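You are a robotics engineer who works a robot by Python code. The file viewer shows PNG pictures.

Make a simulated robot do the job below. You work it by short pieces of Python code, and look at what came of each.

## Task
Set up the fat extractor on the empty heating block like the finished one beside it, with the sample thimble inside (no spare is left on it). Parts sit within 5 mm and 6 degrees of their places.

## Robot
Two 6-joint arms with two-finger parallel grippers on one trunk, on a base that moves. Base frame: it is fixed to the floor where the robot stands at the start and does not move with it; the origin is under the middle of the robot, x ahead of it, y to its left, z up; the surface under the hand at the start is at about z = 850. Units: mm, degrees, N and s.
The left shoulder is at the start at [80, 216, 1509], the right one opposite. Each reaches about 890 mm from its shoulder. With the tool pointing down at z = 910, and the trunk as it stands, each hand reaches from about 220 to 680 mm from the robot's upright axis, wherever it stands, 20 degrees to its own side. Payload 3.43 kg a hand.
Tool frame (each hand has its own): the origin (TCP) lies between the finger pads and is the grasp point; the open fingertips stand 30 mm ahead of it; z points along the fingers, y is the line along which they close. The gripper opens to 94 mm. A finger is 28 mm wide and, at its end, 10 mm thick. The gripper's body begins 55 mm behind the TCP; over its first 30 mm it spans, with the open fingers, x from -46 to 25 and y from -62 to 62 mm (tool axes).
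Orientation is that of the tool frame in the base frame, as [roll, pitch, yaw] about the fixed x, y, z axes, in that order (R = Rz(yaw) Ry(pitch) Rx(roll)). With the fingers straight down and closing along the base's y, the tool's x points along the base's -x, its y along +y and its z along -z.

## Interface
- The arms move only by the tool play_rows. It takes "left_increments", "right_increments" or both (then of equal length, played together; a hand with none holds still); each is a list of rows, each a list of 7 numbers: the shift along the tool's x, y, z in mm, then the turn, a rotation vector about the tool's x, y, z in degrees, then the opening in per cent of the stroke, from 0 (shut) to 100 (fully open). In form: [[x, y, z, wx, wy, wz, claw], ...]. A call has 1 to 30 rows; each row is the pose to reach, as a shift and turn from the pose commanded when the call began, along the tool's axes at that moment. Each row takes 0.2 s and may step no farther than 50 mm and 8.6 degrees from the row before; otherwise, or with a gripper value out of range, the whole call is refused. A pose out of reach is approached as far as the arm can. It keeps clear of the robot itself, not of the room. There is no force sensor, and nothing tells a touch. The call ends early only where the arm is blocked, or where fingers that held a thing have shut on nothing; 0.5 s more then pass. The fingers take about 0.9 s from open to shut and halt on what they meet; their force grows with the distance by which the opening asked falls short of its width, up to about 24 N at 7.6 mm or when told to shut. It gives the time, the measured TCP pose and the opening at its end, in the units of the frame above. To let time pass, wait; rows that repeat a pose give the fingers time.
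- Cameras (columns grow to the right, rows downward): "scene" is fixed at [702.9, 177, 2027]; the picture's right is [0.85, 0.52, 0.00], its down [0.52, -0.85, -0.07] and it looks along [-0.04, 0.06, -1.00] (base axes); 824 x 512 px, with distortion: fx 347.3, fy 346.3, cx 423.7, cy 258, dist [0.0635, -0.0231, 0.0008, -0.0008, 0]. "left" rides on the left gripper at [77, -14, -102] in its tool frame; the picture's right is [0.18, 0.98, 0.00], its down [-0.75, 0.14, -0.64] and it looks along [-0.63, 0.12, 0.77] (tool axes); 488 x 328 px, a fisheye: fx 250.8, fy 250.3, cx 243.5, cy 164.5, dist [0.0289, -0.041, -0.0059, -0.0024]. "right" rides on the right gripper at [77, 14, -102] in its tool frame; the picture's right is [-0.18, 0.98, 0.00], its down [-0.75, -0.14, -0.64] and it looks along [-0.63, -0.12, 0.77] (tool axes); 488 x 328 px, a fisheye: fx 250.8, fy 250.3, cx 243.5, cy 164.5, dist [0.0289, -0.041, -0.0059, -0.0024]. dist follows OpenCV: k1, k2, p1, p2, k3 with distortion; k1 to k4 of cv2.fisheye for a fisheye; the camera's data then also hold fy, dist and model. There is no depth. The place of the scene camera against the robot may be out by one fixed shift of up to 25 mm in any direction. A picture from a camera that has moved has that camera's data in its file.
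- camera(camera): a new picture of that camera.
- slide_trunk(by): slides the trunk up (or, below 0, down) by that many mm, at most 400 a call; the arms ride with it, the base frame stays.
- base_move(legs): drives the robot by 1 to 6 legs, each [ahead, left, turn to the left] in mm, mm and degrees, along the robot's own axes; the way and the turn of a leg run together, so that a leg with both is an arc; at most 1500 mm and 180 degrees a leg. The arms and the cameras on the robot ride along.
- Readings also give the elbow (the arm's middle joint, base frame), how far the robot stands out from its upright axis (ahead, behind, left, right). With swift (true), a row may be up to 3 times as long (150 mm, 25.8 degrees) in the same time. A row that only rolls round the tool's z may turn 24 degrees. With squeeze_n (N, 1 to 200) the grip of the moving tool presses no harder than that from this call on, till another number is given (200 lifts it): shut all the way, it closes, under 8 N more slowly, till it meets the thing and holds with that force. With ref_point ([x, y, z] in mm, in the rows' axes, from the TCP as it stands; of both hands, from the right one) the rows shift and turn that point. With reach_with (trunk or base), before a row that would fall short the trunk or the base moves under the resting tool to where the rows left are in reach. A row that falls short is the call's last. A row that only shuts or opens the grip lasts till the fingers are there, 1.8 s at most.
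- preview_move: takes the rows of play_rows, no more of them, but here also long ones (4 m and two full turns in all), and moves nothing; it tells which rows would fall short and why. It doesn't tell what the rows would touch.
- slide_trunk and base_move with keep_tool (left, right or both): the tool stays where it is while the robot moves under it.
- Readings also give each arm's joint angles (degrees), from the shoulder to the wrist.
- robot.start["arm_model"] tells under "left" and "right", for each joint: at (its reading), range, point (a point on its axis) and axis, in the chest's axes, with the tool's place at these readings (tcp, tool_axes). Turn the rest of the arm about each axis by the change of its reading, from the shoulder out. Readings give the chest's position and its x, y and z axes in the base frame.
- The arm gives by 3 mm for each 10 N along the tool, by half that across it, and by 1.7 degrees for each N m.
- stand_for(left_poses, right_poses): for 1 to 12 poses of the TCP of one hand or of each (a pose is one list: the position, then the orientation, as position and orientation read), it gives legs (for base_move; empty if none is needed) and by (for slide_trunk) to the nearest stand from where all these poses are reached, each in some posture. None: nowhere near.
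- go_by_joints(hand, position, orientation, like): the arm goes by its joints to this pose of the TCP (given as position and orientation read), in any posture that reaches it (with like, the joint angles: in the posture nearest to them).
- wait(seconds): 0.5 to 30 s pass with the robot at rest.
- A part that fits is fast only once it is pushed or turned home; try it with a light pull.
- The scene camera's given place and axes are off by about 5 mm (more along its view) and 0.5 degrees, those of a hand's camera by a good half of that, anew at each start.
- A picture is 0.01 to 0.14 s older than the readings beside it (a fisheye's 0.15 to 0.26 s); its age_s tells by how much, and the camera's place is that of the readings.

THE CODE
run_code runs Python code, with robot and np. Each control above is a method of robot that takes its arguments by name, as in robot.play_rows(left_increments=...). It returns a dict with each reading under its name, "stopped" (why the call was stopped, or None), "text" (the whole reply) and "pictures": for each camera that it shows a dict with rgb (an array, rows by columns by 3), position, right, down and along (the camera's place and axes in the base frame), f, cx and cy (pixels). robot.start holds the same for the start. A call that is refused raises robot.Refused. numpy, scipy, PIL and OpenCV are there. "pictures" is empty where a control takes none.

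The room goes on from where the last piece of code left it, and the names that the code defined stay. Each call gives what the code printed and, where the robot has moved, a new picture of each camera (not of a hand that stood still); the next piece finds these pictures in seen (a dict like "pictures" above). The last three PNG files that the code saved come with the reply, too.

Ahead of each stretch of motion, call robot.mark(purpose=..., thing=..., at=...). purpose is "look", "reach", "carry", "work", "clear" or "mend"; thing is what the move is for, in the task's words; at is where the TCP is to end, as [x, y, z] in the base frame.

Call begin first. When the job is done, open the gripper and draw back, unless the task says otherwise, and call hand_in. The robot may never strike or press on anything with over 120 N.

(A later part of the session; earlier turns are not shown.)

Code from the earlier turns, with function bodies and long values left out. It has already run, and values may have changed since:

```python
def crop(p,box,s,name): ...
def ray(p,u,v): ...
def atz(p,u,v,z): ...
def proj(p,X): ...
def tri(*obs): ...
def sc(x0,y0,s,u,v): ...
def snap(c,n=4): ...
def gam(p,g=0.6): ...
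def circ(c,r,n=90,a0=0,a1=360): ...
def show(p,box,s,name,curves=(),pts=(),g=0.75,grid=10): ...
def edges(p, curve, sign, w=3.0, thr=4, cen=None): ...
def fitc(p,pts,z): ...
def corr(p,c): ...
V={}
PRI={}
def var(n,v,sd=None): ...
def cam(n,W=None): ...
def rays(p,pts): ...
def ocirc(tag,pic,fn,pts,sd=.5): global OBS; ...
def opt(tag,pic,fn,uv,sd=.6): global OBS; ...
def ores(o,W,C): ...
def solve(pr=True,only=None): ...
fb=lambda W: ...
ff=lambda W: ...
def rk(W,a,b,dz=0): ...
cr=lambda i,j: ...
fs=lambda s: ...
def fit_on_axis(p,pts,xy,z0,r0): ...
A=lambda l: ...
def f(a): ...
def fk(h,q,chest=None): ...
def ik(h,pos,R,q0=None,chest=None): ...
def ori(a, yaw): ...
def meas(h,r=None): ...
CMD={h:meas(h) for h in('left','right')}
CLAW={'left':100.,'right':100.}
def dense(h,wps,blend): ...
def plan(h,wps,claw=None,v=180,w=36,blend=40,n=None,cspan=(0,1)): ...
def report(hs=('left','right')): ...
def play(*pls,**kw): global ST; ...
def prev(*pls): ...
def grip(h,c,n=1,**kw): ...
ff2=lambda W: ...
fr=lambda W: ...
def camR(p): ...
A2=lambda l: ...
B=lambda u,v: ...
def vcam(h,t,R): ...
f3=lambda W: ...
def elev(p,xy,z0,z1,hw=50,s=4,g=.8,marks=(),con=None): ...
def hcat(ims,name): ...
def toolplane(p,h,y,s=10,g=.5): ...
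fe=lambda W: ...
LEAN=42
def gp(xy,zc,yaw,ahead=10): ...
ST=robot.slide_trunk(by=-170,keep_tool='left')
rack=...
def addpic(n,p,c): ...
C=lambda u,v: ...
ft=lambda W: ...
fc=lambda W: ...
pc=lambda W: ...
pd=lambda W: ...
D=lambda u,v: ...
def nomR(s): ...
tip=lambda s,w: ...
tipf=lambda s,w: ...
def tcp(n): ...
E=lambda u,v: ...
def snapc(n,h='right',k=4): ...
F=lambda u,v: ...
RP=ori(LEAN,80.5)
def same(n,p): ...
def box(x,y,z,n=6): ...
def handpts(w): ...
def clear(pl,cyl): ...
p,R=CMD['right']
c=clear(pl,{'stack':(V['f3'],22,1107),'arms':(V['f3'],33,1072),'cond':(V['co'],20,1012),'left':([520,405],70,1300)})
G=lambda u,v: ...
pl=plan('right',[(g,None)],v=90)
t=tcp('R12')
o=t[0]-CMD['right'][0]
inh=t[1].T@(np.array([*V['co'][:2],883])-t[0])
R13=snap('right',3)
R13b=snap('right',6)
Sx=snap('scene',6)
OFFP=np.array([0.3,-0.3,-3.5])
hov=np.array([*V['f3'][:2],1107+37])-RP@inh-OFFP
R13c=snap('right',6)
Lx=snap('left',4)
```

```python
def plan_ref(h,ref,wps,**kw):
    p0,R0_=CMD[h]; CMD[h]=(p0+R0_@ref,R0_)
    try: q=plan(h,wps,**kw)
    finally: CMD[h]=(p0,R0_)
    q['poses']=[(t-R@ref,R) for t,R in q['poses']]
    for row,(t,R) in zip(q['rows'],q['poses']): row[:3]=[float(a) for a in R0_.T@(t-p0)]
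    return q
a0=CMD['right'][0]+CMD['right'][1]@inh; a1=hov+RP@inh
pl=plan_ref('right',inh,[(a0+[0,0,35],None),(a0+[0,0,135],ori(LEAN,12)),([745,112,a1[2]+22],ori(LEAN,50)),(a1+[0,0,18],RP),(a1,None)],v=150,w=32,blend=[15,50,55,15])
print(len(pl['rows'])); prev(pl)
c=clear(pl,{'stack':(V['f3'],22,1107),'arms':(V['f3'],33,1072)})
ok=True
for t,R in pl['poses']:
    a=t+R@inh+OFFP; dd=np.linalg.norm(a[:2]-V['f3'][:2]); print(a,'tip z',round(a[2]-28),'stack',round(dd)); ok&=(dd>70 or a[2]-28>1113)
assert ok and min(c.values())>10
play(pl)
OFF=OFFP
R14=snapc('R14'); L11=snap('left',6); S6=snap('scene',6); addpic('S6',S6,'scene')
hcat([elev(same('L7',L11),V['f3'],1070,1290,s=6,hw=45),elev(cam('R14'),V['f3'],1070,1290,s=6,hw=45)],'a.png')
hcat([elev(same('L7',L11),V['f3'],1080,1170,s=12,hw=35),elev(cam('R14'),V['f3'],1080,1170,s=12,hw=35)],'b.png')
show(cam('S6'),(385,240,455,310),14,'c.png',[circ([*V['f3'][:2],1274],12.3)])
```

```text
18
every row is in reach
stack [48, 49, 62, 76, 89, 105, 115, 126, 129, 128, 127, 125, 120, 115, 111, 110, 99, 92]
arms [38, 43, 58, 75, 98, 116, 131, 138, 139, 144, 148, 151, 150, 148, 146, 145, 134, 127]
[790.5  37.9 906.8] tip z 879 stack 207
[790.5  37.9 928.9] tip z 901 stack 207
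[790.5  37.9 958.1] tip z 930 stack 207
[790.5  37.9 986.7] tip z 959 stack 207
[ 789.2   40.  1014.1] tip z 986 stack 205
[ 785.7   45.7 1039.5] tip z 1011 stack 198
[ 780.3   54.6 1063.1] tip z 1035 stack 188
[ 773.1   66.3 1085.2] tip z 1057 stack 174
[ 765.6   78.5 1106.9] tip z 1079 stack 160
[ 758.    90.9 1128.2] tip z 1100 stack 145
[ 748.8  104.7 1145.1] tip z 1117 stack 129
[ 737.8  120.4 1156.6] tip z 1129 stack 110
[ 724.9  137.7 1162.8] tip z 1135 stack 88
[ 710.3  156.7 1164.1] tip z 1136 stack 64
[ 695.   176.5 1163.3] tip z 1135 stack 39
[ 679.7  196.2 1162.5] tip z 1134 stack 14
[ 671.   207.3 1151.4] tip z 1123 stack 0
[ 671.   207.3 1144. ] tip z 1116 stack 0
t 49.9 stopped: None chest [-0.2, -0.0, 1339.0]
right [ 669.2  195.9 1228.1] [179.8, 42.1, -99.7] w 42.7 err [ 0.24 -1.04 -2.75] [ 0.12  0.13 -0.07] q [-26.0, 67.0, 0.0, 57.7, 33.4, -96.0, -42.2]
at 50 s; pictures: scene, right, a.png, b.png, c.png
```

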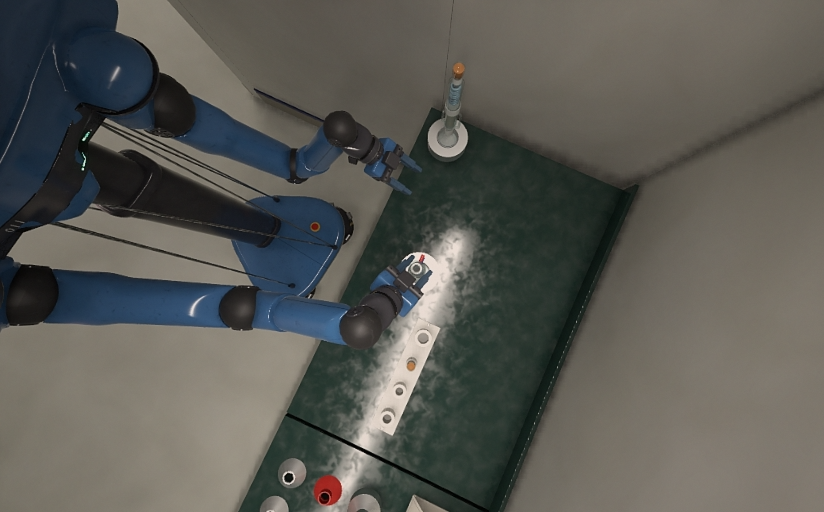

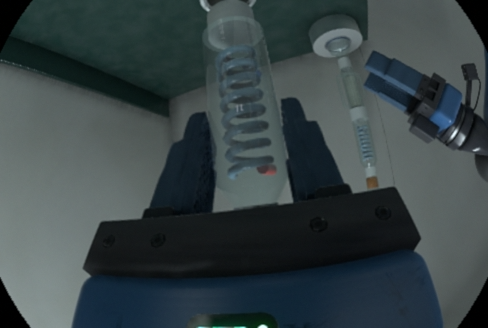

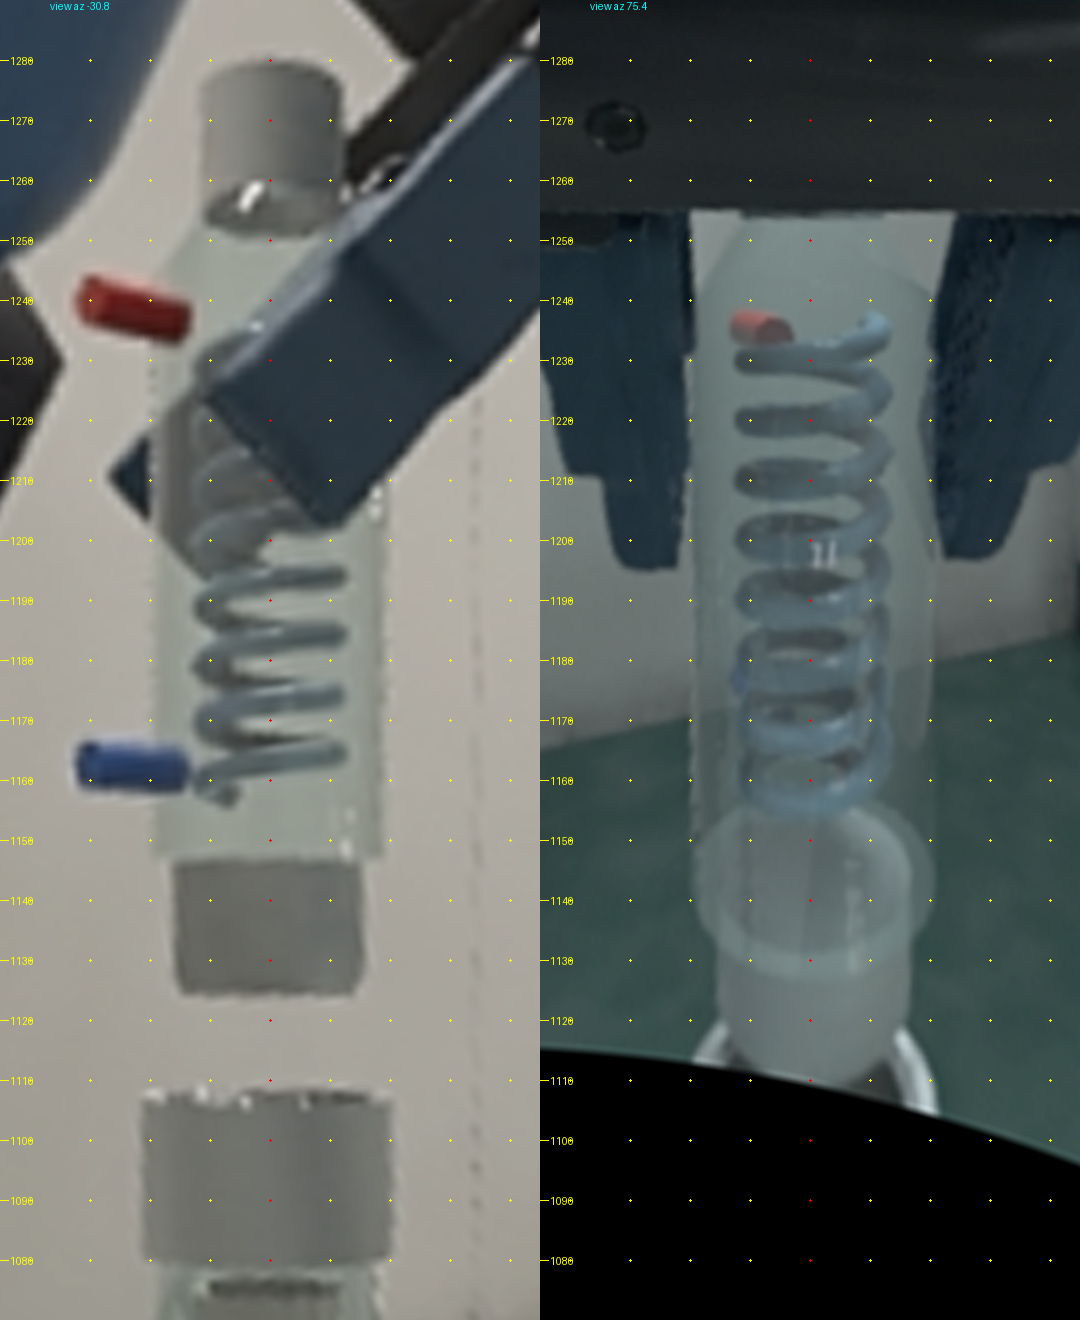

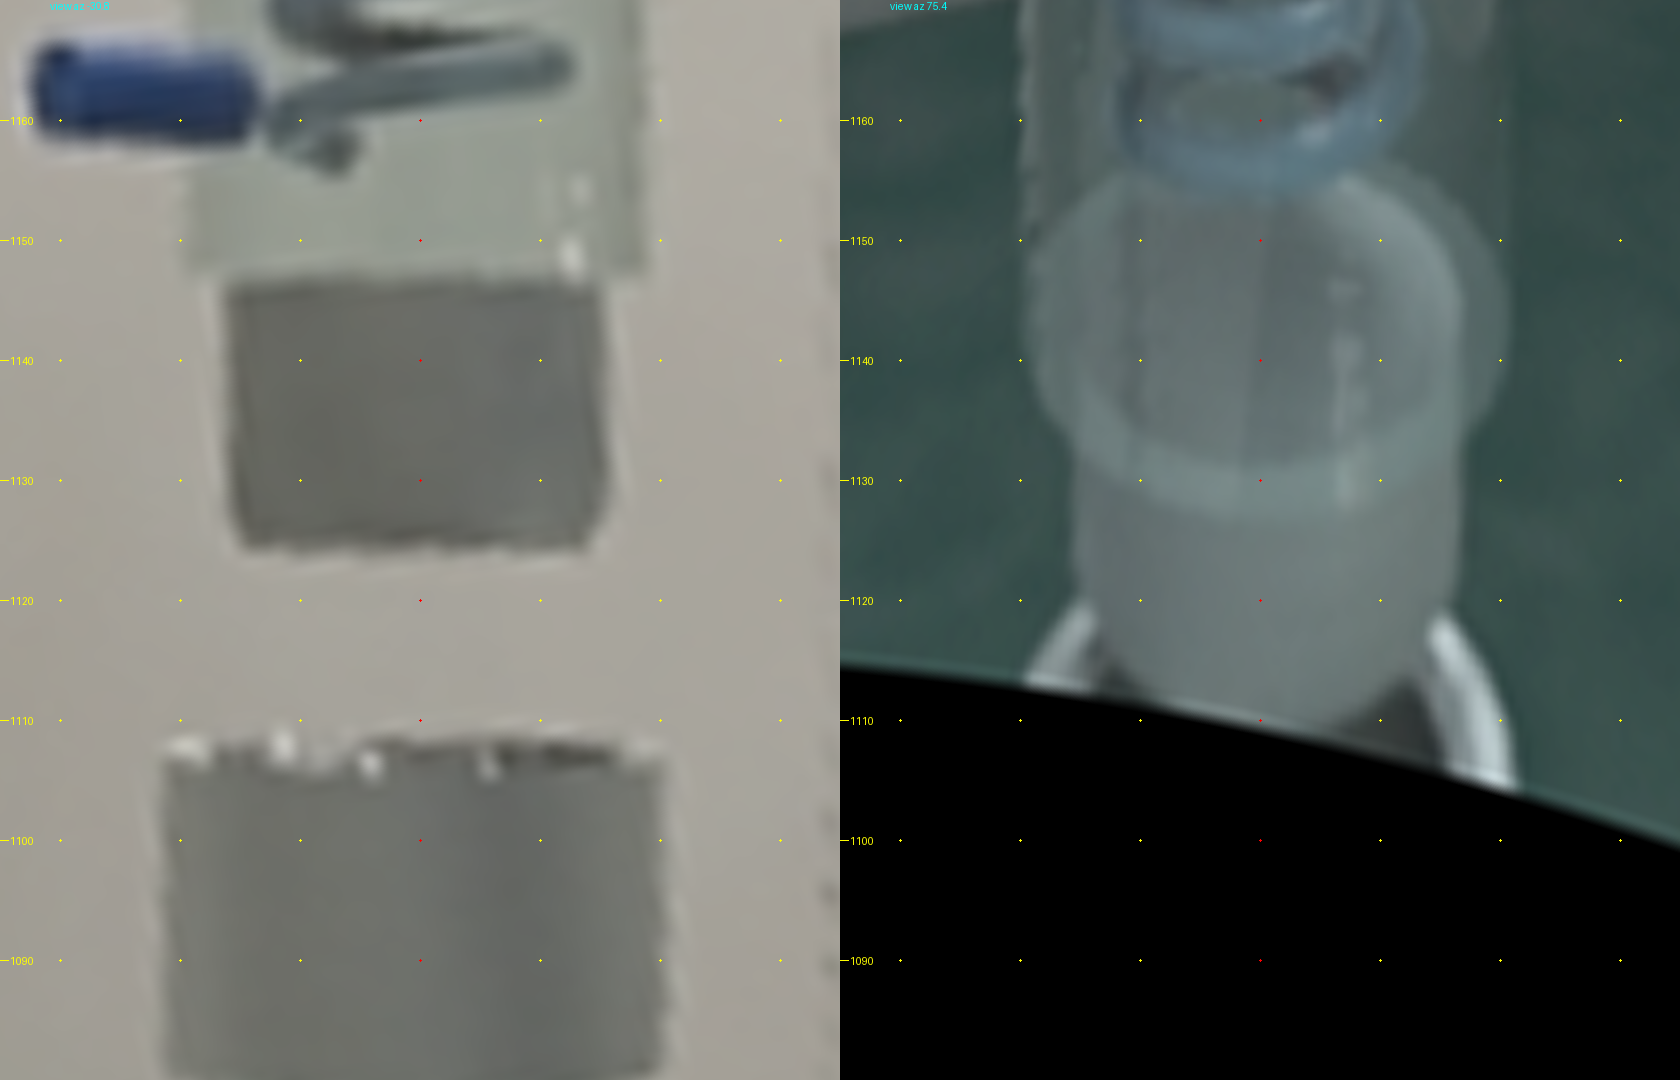

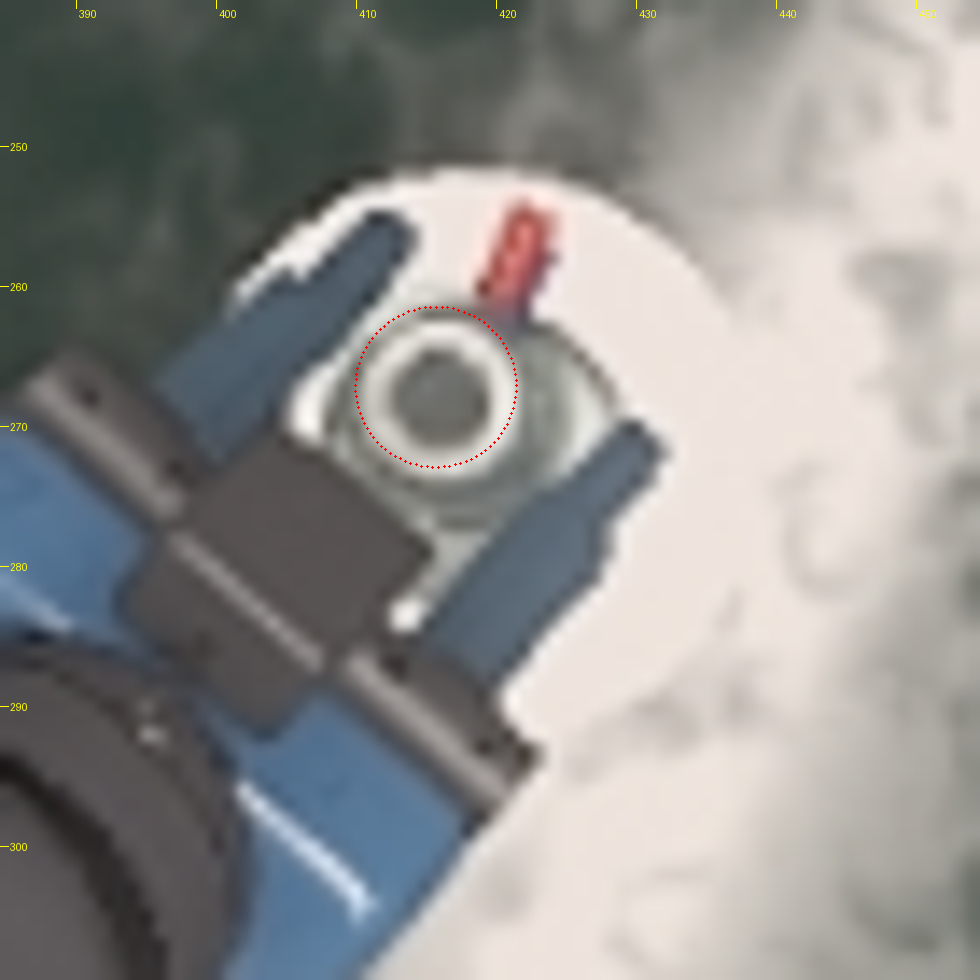

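```python
p=CMD['right'][0]+[-0.4,0.1,-39.5]
play(plan('right',[(p,None)],v=35))
R15=snapc('R15'); L12=snap('left',6)
hcat([elev(same('L7',L12),V['f3'],1060,1270,s=6,hw=45),elev(cam('R15'),V['f3'],1060,1270,s=6,hw=45),elev(cam('L6'),V['ref'],1060,1270,s=6,hw=45)],'a.png')
```

```text
t 52.0 stopped: None chest [-0.4, 0.4, 1339.0]
right [ 668.1  196.1 1189.9] [179.8, 42.0, -99.7] w 42.7 err [-0.46 -0.94 -1.45] [ 0.02  0.15 -0.07] q [-26.0, 63.0, 0.0, 58.6, 33.1, -93.4, -43.8]
at 52 s; pictures: scene, right, a.png
```

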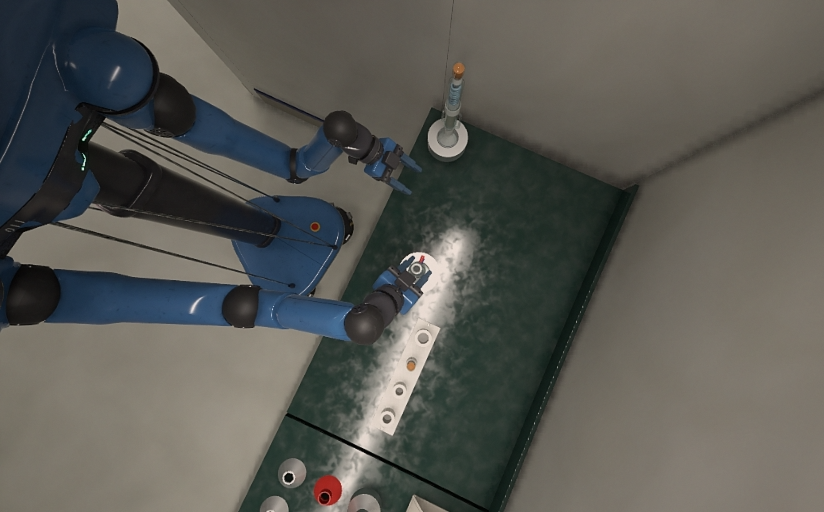

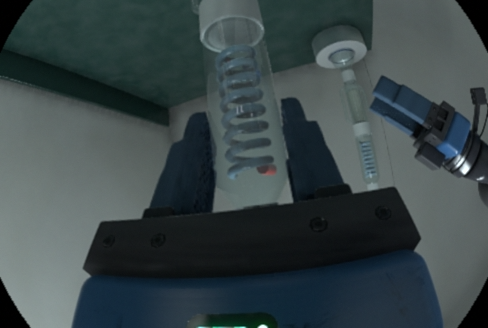

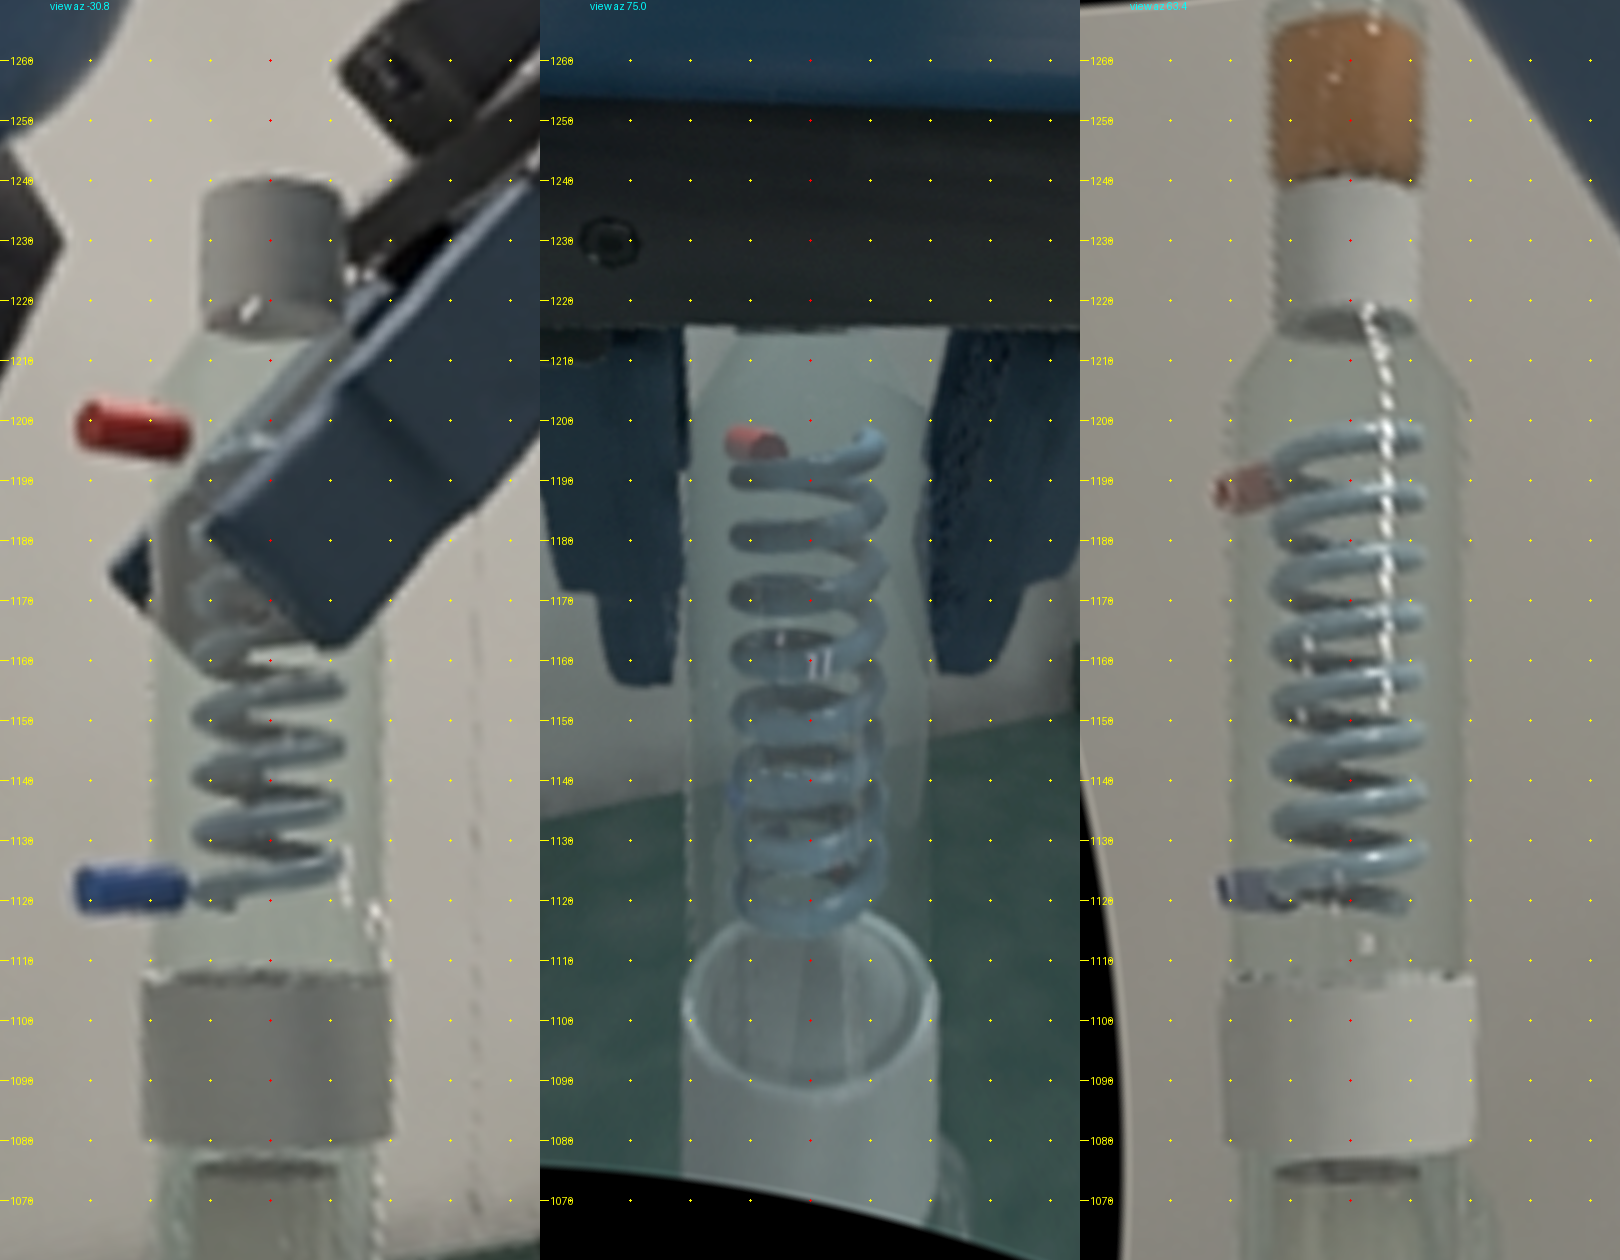

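```python
p,R=CMD['right']; RD=ori(LEAN,20); OFF=np.array([0.8,-1.0,-3.3]); g=gp(V['dr'],887.5,20)-OFF; pre=g-55*RD[:,2]
back=p+[-75*np.cos(np.radians(80.5)),-75*np.sin(np.radians(80.5)),15]
CLAW['right']=70.
pl=plan('right',[(back,None),([700,10,1100],ori(LEAN,45)),(pre,RD)],claw=55,v=180,w=38,blend=[30,60],cspan=(.3,1))
CLAW['right']=0.
c=clear(pl,{'stack':(V['f3'],22,1206),'neck':(V['f3'],13,1238),'arms':(V['f3'],33,1072),'table':([700,0],900,885)}); prev(pl)
assert min(c.values())>5
robot.mark(purpose='clear',thing='condenser',at=back.tolist())
grip('right',70)
robot.mark(purpose='reach',thing='drying tube',at=g.tolist())
play(pl)
R16=snapc('R16'); L13=snap('left',6); S7=snap('scene',6); addpic('S7',S7,'scene')
hcat([elev(same('L7',L13),V['f3'],940,1270,s=3.5,hw=45),elev(cam('R16'),V['dr'],845,940,s=12,hw=35)],'a.png')
show(cam('R16'),(0,0,488,200),3.5,'b.png',[circ(V['dr'],12.3)]+rack,grid=20)
show(cam('S7'),(385,240,455,310),14,'c.png',[circ([*V['f3'][:2],1237],12.3)])
```

```text
stack [10, 12, 33, 51, 64, 77, 95, 115, 136, 147, 160, 175, 187, 191]
neck [19, 21, 42, 60, 73, 86, 104, 124, 145, 156, 169, 184, 196, 200]
arms [89, 95, 105, 103, 95, 89, 92, 105, 125, 145, 158, 166, 176, 180]
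table [276, 281, 284, 270, 249, 227, 205, 181, 155, 128, 101, 74, 53, 46]
every row is in reach
t 52.7 stopped: None chest [-0.4, 0.3, 1339.0]
right [ 668.6  196.3 1189.5] [179.7, 42.0, -99.8] w 65.1 err [ 0.04 -0.74 -1.85] [ 0.04  0.22 -0.1 ] q [-26.0, 63.1, 0.0, 58.4, 33.1, -93.3, -43.9]
t 56.0 stopped: None chest [-0.6, 0.3, 1339.0]
right [759.4 -69.7 963.7] [179.8, 41.8, -160.3] w 52.2 err [ 1.21 -2.19  0.33] [ 0.07  0.24 -0.17] q [-10.1, 36.0, 0.0, 69.7, 7.3, -64.4, -10.3]
at 56 s; pictures: scene, right, a.png, b.png, c.png
```

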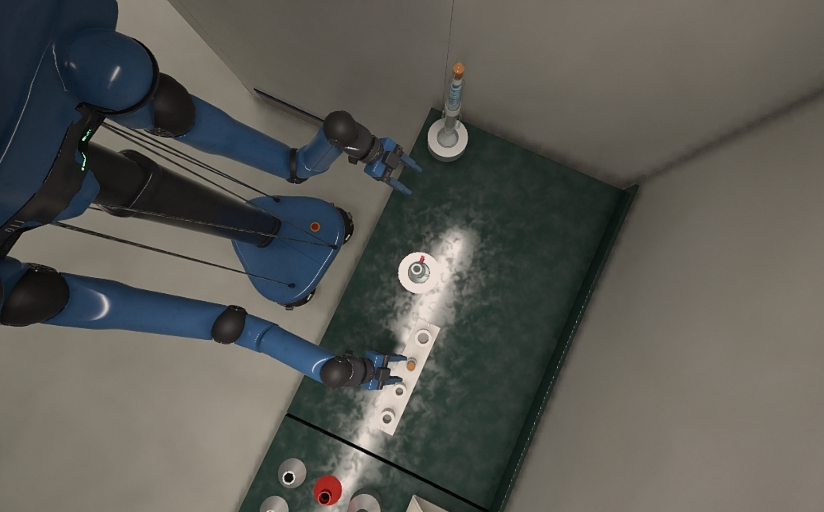

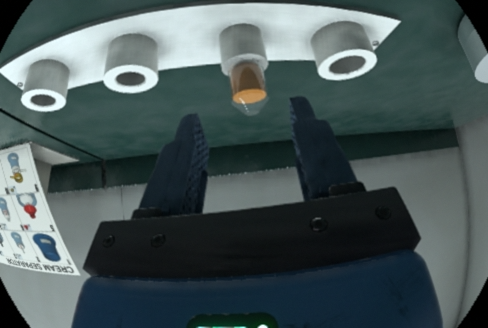

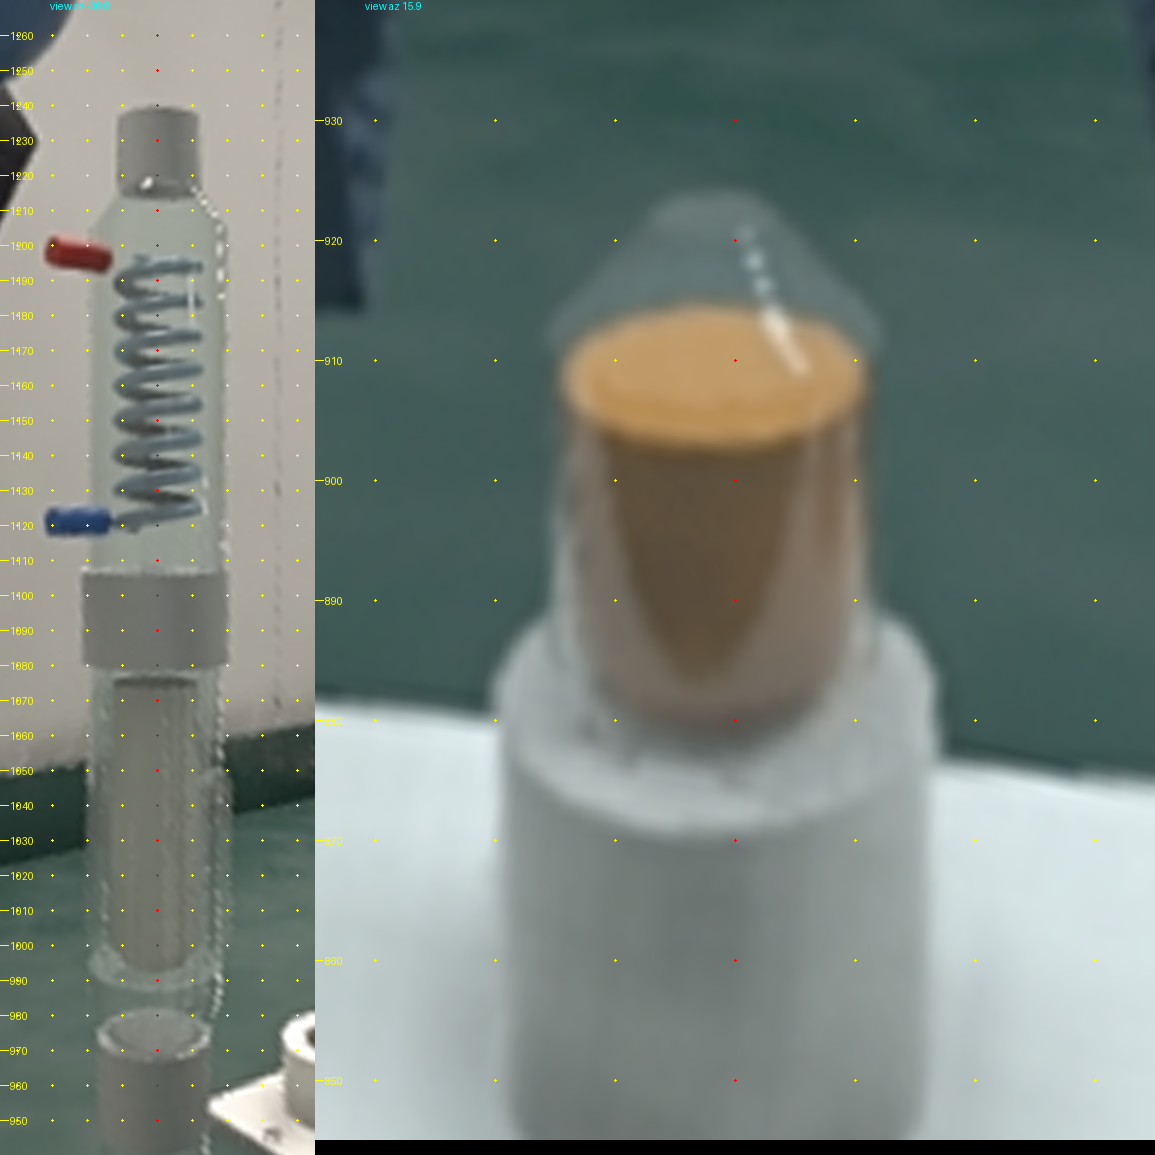

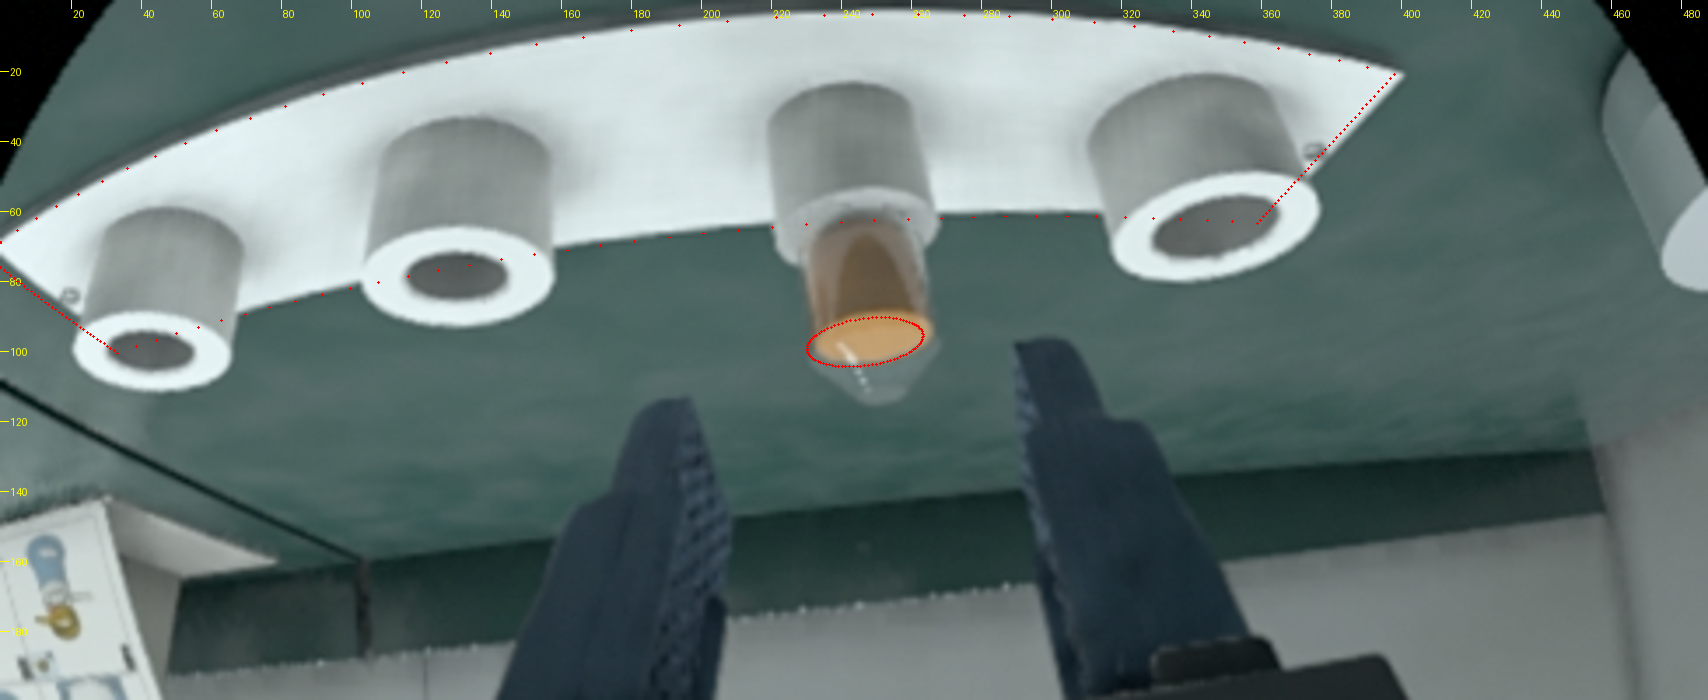

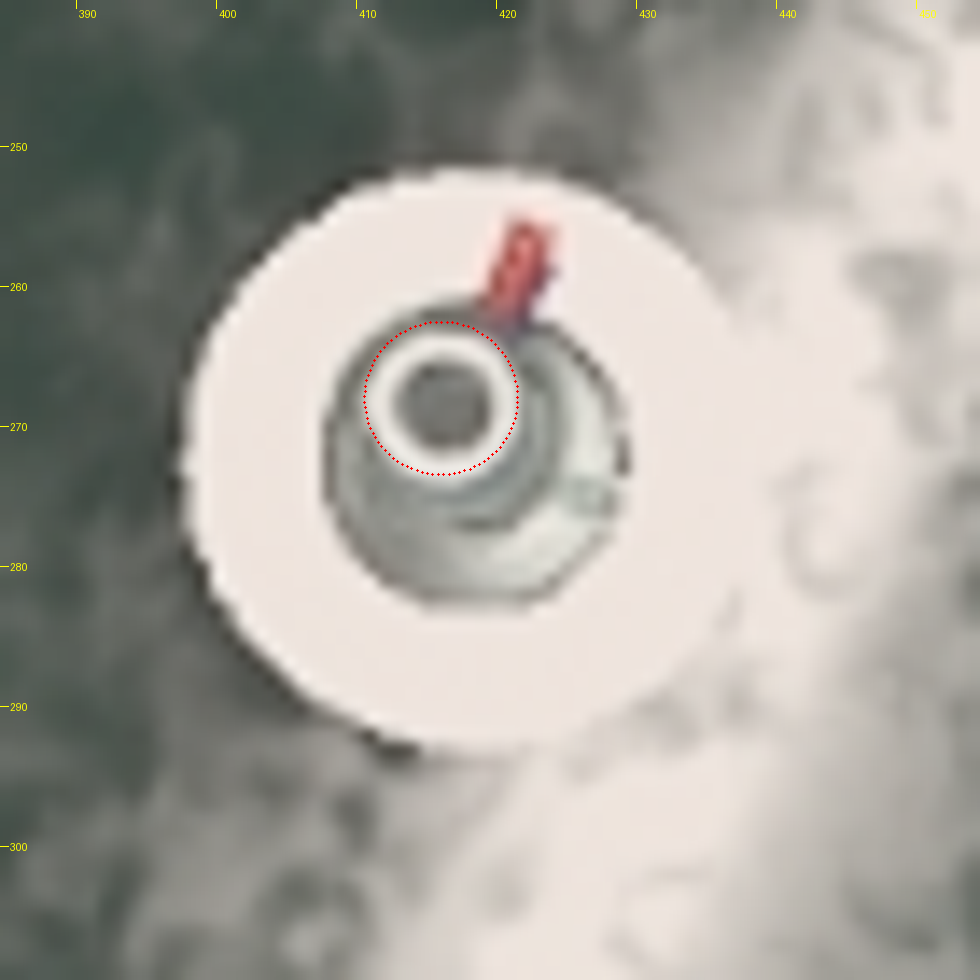

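```python
H=lambda u,v:sc(0,0,3.5,u,v)
PRI['nR16']=(np.zeros(6),np.array([2.5,2.5,2.5,.15,.15,.15]))
opt('dr','R16',pd,proj(cam('R16'),[V['dr'][0]-1.8*np.sin(np.radians(15.9)),V['dr'][1]+1.8*np.cos(np.radians(15.9)),909.0])[0],.4)
opt('c-+','R16',cr(-1,1),H(1406,72)); opt('exb','R16',lambda W:W['exb'],H(457,276)); opt('s-','R16',fs(-1),H(70,296)); opt('s+','R16',fs(1),H(1313,151))
solve(False); t=tcp('R16'); o=t[0]-CMD['right'][0]; print(o,V['dr'],V['f3'])
OFF=.8*o+.2*OFF
g=gp(V['dr'],887.5,20)-OFF
play(plan('right',[(g,None)],v=90))
R17=snapc('R17')
hcat([elev(cam('R17'),V['dr'],845,940,s=12,hw=40)],'a.png')
show(cam('R17'),(0,0,488,200),3.5,'b.png',[circ(V['dr'],12.3)]+rack,grid=20)
```

```text
[ 1.6 -3.  -0.9] [802.8 -52.2 910.2] [671.  207.4 973.4]
t 57.6 stopped: None chest [-0.7, 0.1, 1339.0]
right [792.2 -55.8 919.6] [179.8, 41.9, -160.1] w 52.2 err [ 0.18 -2.72 -0.96] [0.11 0.14 0.03] q [-11.0, 43.4, 0.0, 48.0, 7.9, -50.3, -11.6]
at 58 s; pictures: scene, right, a.png, b.png
```

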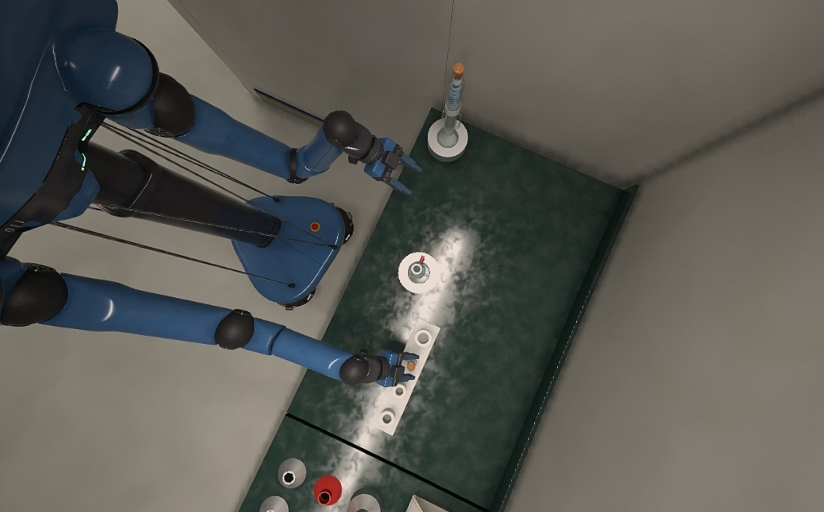

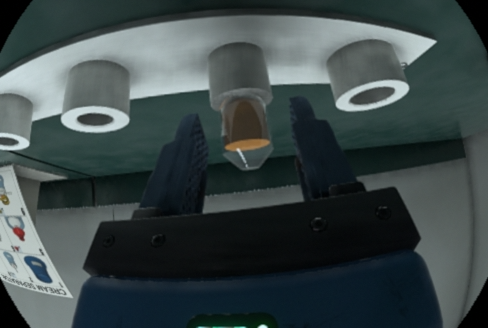

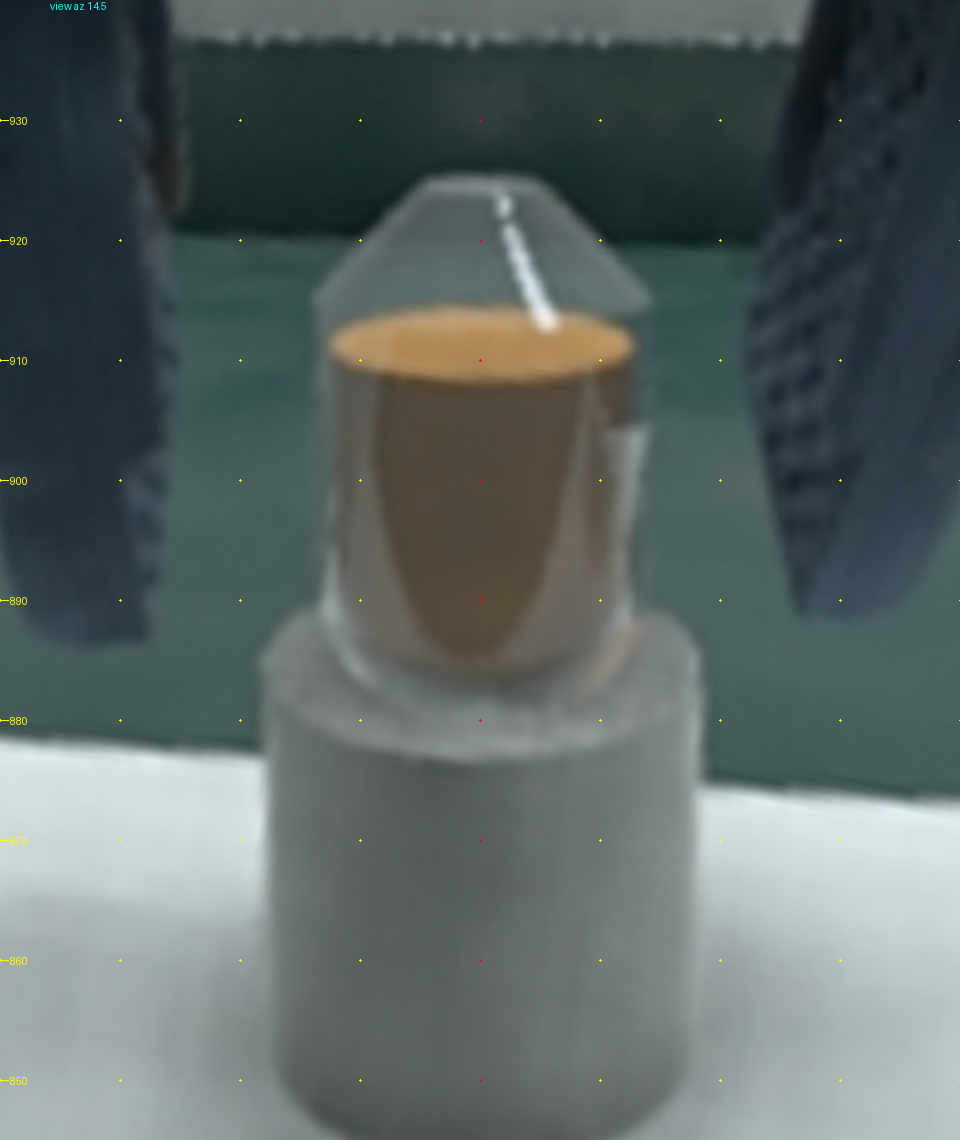

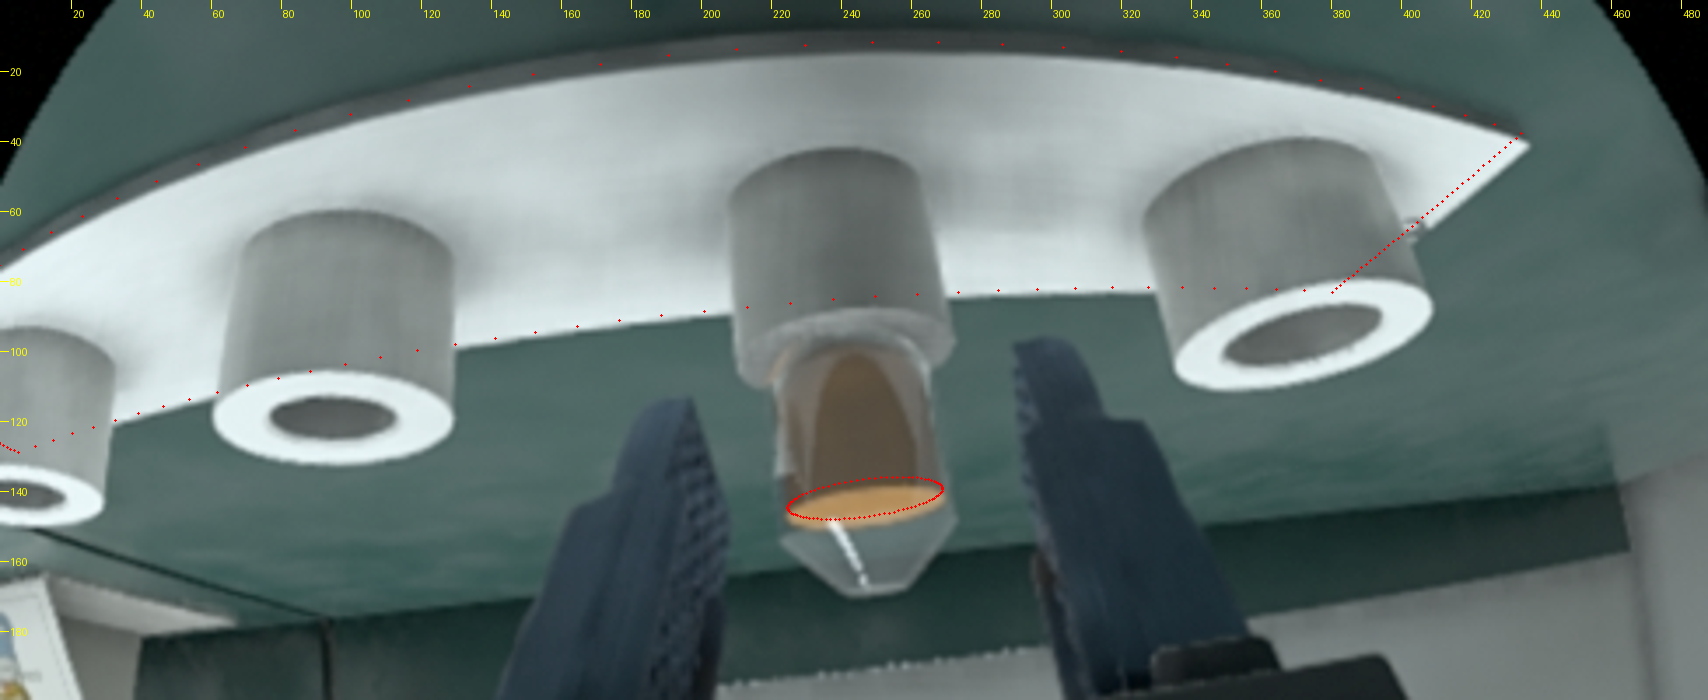

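```python
opt('dr','R17',pd,H(865,505),.4); opt('c-+','R17',cr(-1,1),H(1532,145)); opt('exb','R17',lambda W:W['exb'],H(333,417))
solve(False); t=tcp('R17'); print(t[0]-CMD['right'][0],V['dr'])
inh=t[1].T@(np.array([*V['dr'][:2],883])-t[0]); print('shoulder in tool',inh); inh[1]=0
grip('right',0,squeeze_n=16)
R18=snap('right',3)
assert 24<ST['right_grip_width']<32
RQ=ori(LEAN,60); OFFP=np.array([0.6,-1.2,-1.2])
a0=CMD['right'][0]+CMD['right'][1]@inh; a1=np.array([V['f3'][0]+.5,V['f3'][1]-.6,1237+33])-OFFP
pl=plan_ref('right',inh,[(a0+[0,0,70],None),([735,80,a1[2]+22],ori(LEAN,50)),(a1+[0,0,18],RQ),(a1,None)],v=170,w=32,blend=[35,70,15])
print(len(pl['rows'])); prev(pl)
c=clear(pl,{'stack':(V['f3'],22,1206),'neck':(V['f3'],13,1238),'arms':(V['f3'],33,1072)})
ok=True
for t,R in pl['poses']:
    a=t+R@inh+OFFP; dd=np.linalg.norm(a[:2]-V['f3'][:2]); print(a,'tip z',round(a[2]-26),'stack',round(dd)); ok&=(dd>70 or a[2]-26>1241)
assert ok and min(c.values())>10
robot.mark(purpose='carry',thing='drying tube',at=(pl['poses'][-1][0]-[0,0,33]).tolist())
play(pl)
OFF=OFFP
R19=snapc('R19'); L14=snap('left',6); S8=snap('scene',6); addpic('S8',S8,'scene')
hcat([elev(same('L7',L14),V['f3'],1205,1320,s=11,hw=35),elev(cam('R19'),V['f3'],1205,1320,s=11,hw=35)],'b.png')
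show(cam('S8'),(385,240,455,310),14,'c.png',[circ([*V['f3'][:2],1297],12.3)])
```

```text
[ 0.5 -2.6 -2.4] [802.9 -52.3 910.3]
shoulder in tool [15.3 -0.4 33.4]
t 59.3 stopped: None chest [-0.5, 0.2, 1339.0]
right [792.3 -55.3 919.4] [179.8, 41.8, -160.1] w 26.7 err [ 0.28 -2.22 -1.16] [0.07 0.24 0.03] q [-11.0, 43.5, 0.0, 48.0, 7.8, -50.3, -11.6]
20
every row is in reach
stack [189, 189, 186, 179, 167, 155, 144, 138, 133, 132, 137, 133, 128, 121, 111, 98, 88, 87, 76, 68]
neck [198, 198, 195, 188, 176, 164, 153, 142, 136, 130, 130, 136, 127, 115, 97, 77, 60, 55, 44, 36]
arms [178, 178, 176, 171, 168, 165, 166, 172, 171, 173, 180, 192, 208, 220, 226, 224, 222, 221, 210, 202]
[802.9 -50.5 892.3] tip z 866 stack 290
[802.9 -50.5 916.4] tip z 890 stack 290
[801.8 -48.3 948.4] tip z 922 stack 287
[797.8 -40.8 979.3] tip z 953 stack 279
[ 792.   -29.6 1008.8] tip z 983 stack 266
[ 786.2  -18.3 1038.3] tip z 1012 stack 253
[ 780.3   -7.  1067.8] tip z 1042 stack 241
[ 774.4    4.2 1097.3] tip z 1071 stack 228
[ 768.5   15.5 1126.8] tip z 1101 stack 215
[ 762.6   26.8 1156.3] tip z 1130 stack 202
[ 756.8   38.1 1185.8] tip z 1160 stack 190
[ 750.9   49.4 1215.3] tip z 1189 stack 177
[ 744.5   61.7 1244.2] tip z 1218 stack 163
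[ 735.1   80.1 1268.7] tip z 1243 stack 143
[ 722.6  104.9 1284.4] tip z 1258 stack 115
[ 708.4  133.  1290. ] tip z 1264 stack 83
[ 694.1  161.7 1289.4] tip z 1263 stack 51
[ 679.7  190.4 1288.5] tip z 1263 stack 19
[ 671.5  206.8 1278. ] tip z 1252 stack 1
[ 671.5  206.8 1270. ] tip z 1244 stack 1
t 63.8 stopped: None chest [-0.3, -0.1, 1339.0]
right [ 666.5  200.5 1304.3] [-180.0, 42.0, -120.0] w 26.1 err [ 1.07  2.02 -1.99] [-0. -0.  0.] q [-29.8, 70.1, 0.0, 67.1, 19.9, -98.6, -20.3]
at 64 s; pictures: scene, right, b.png, c.png
```

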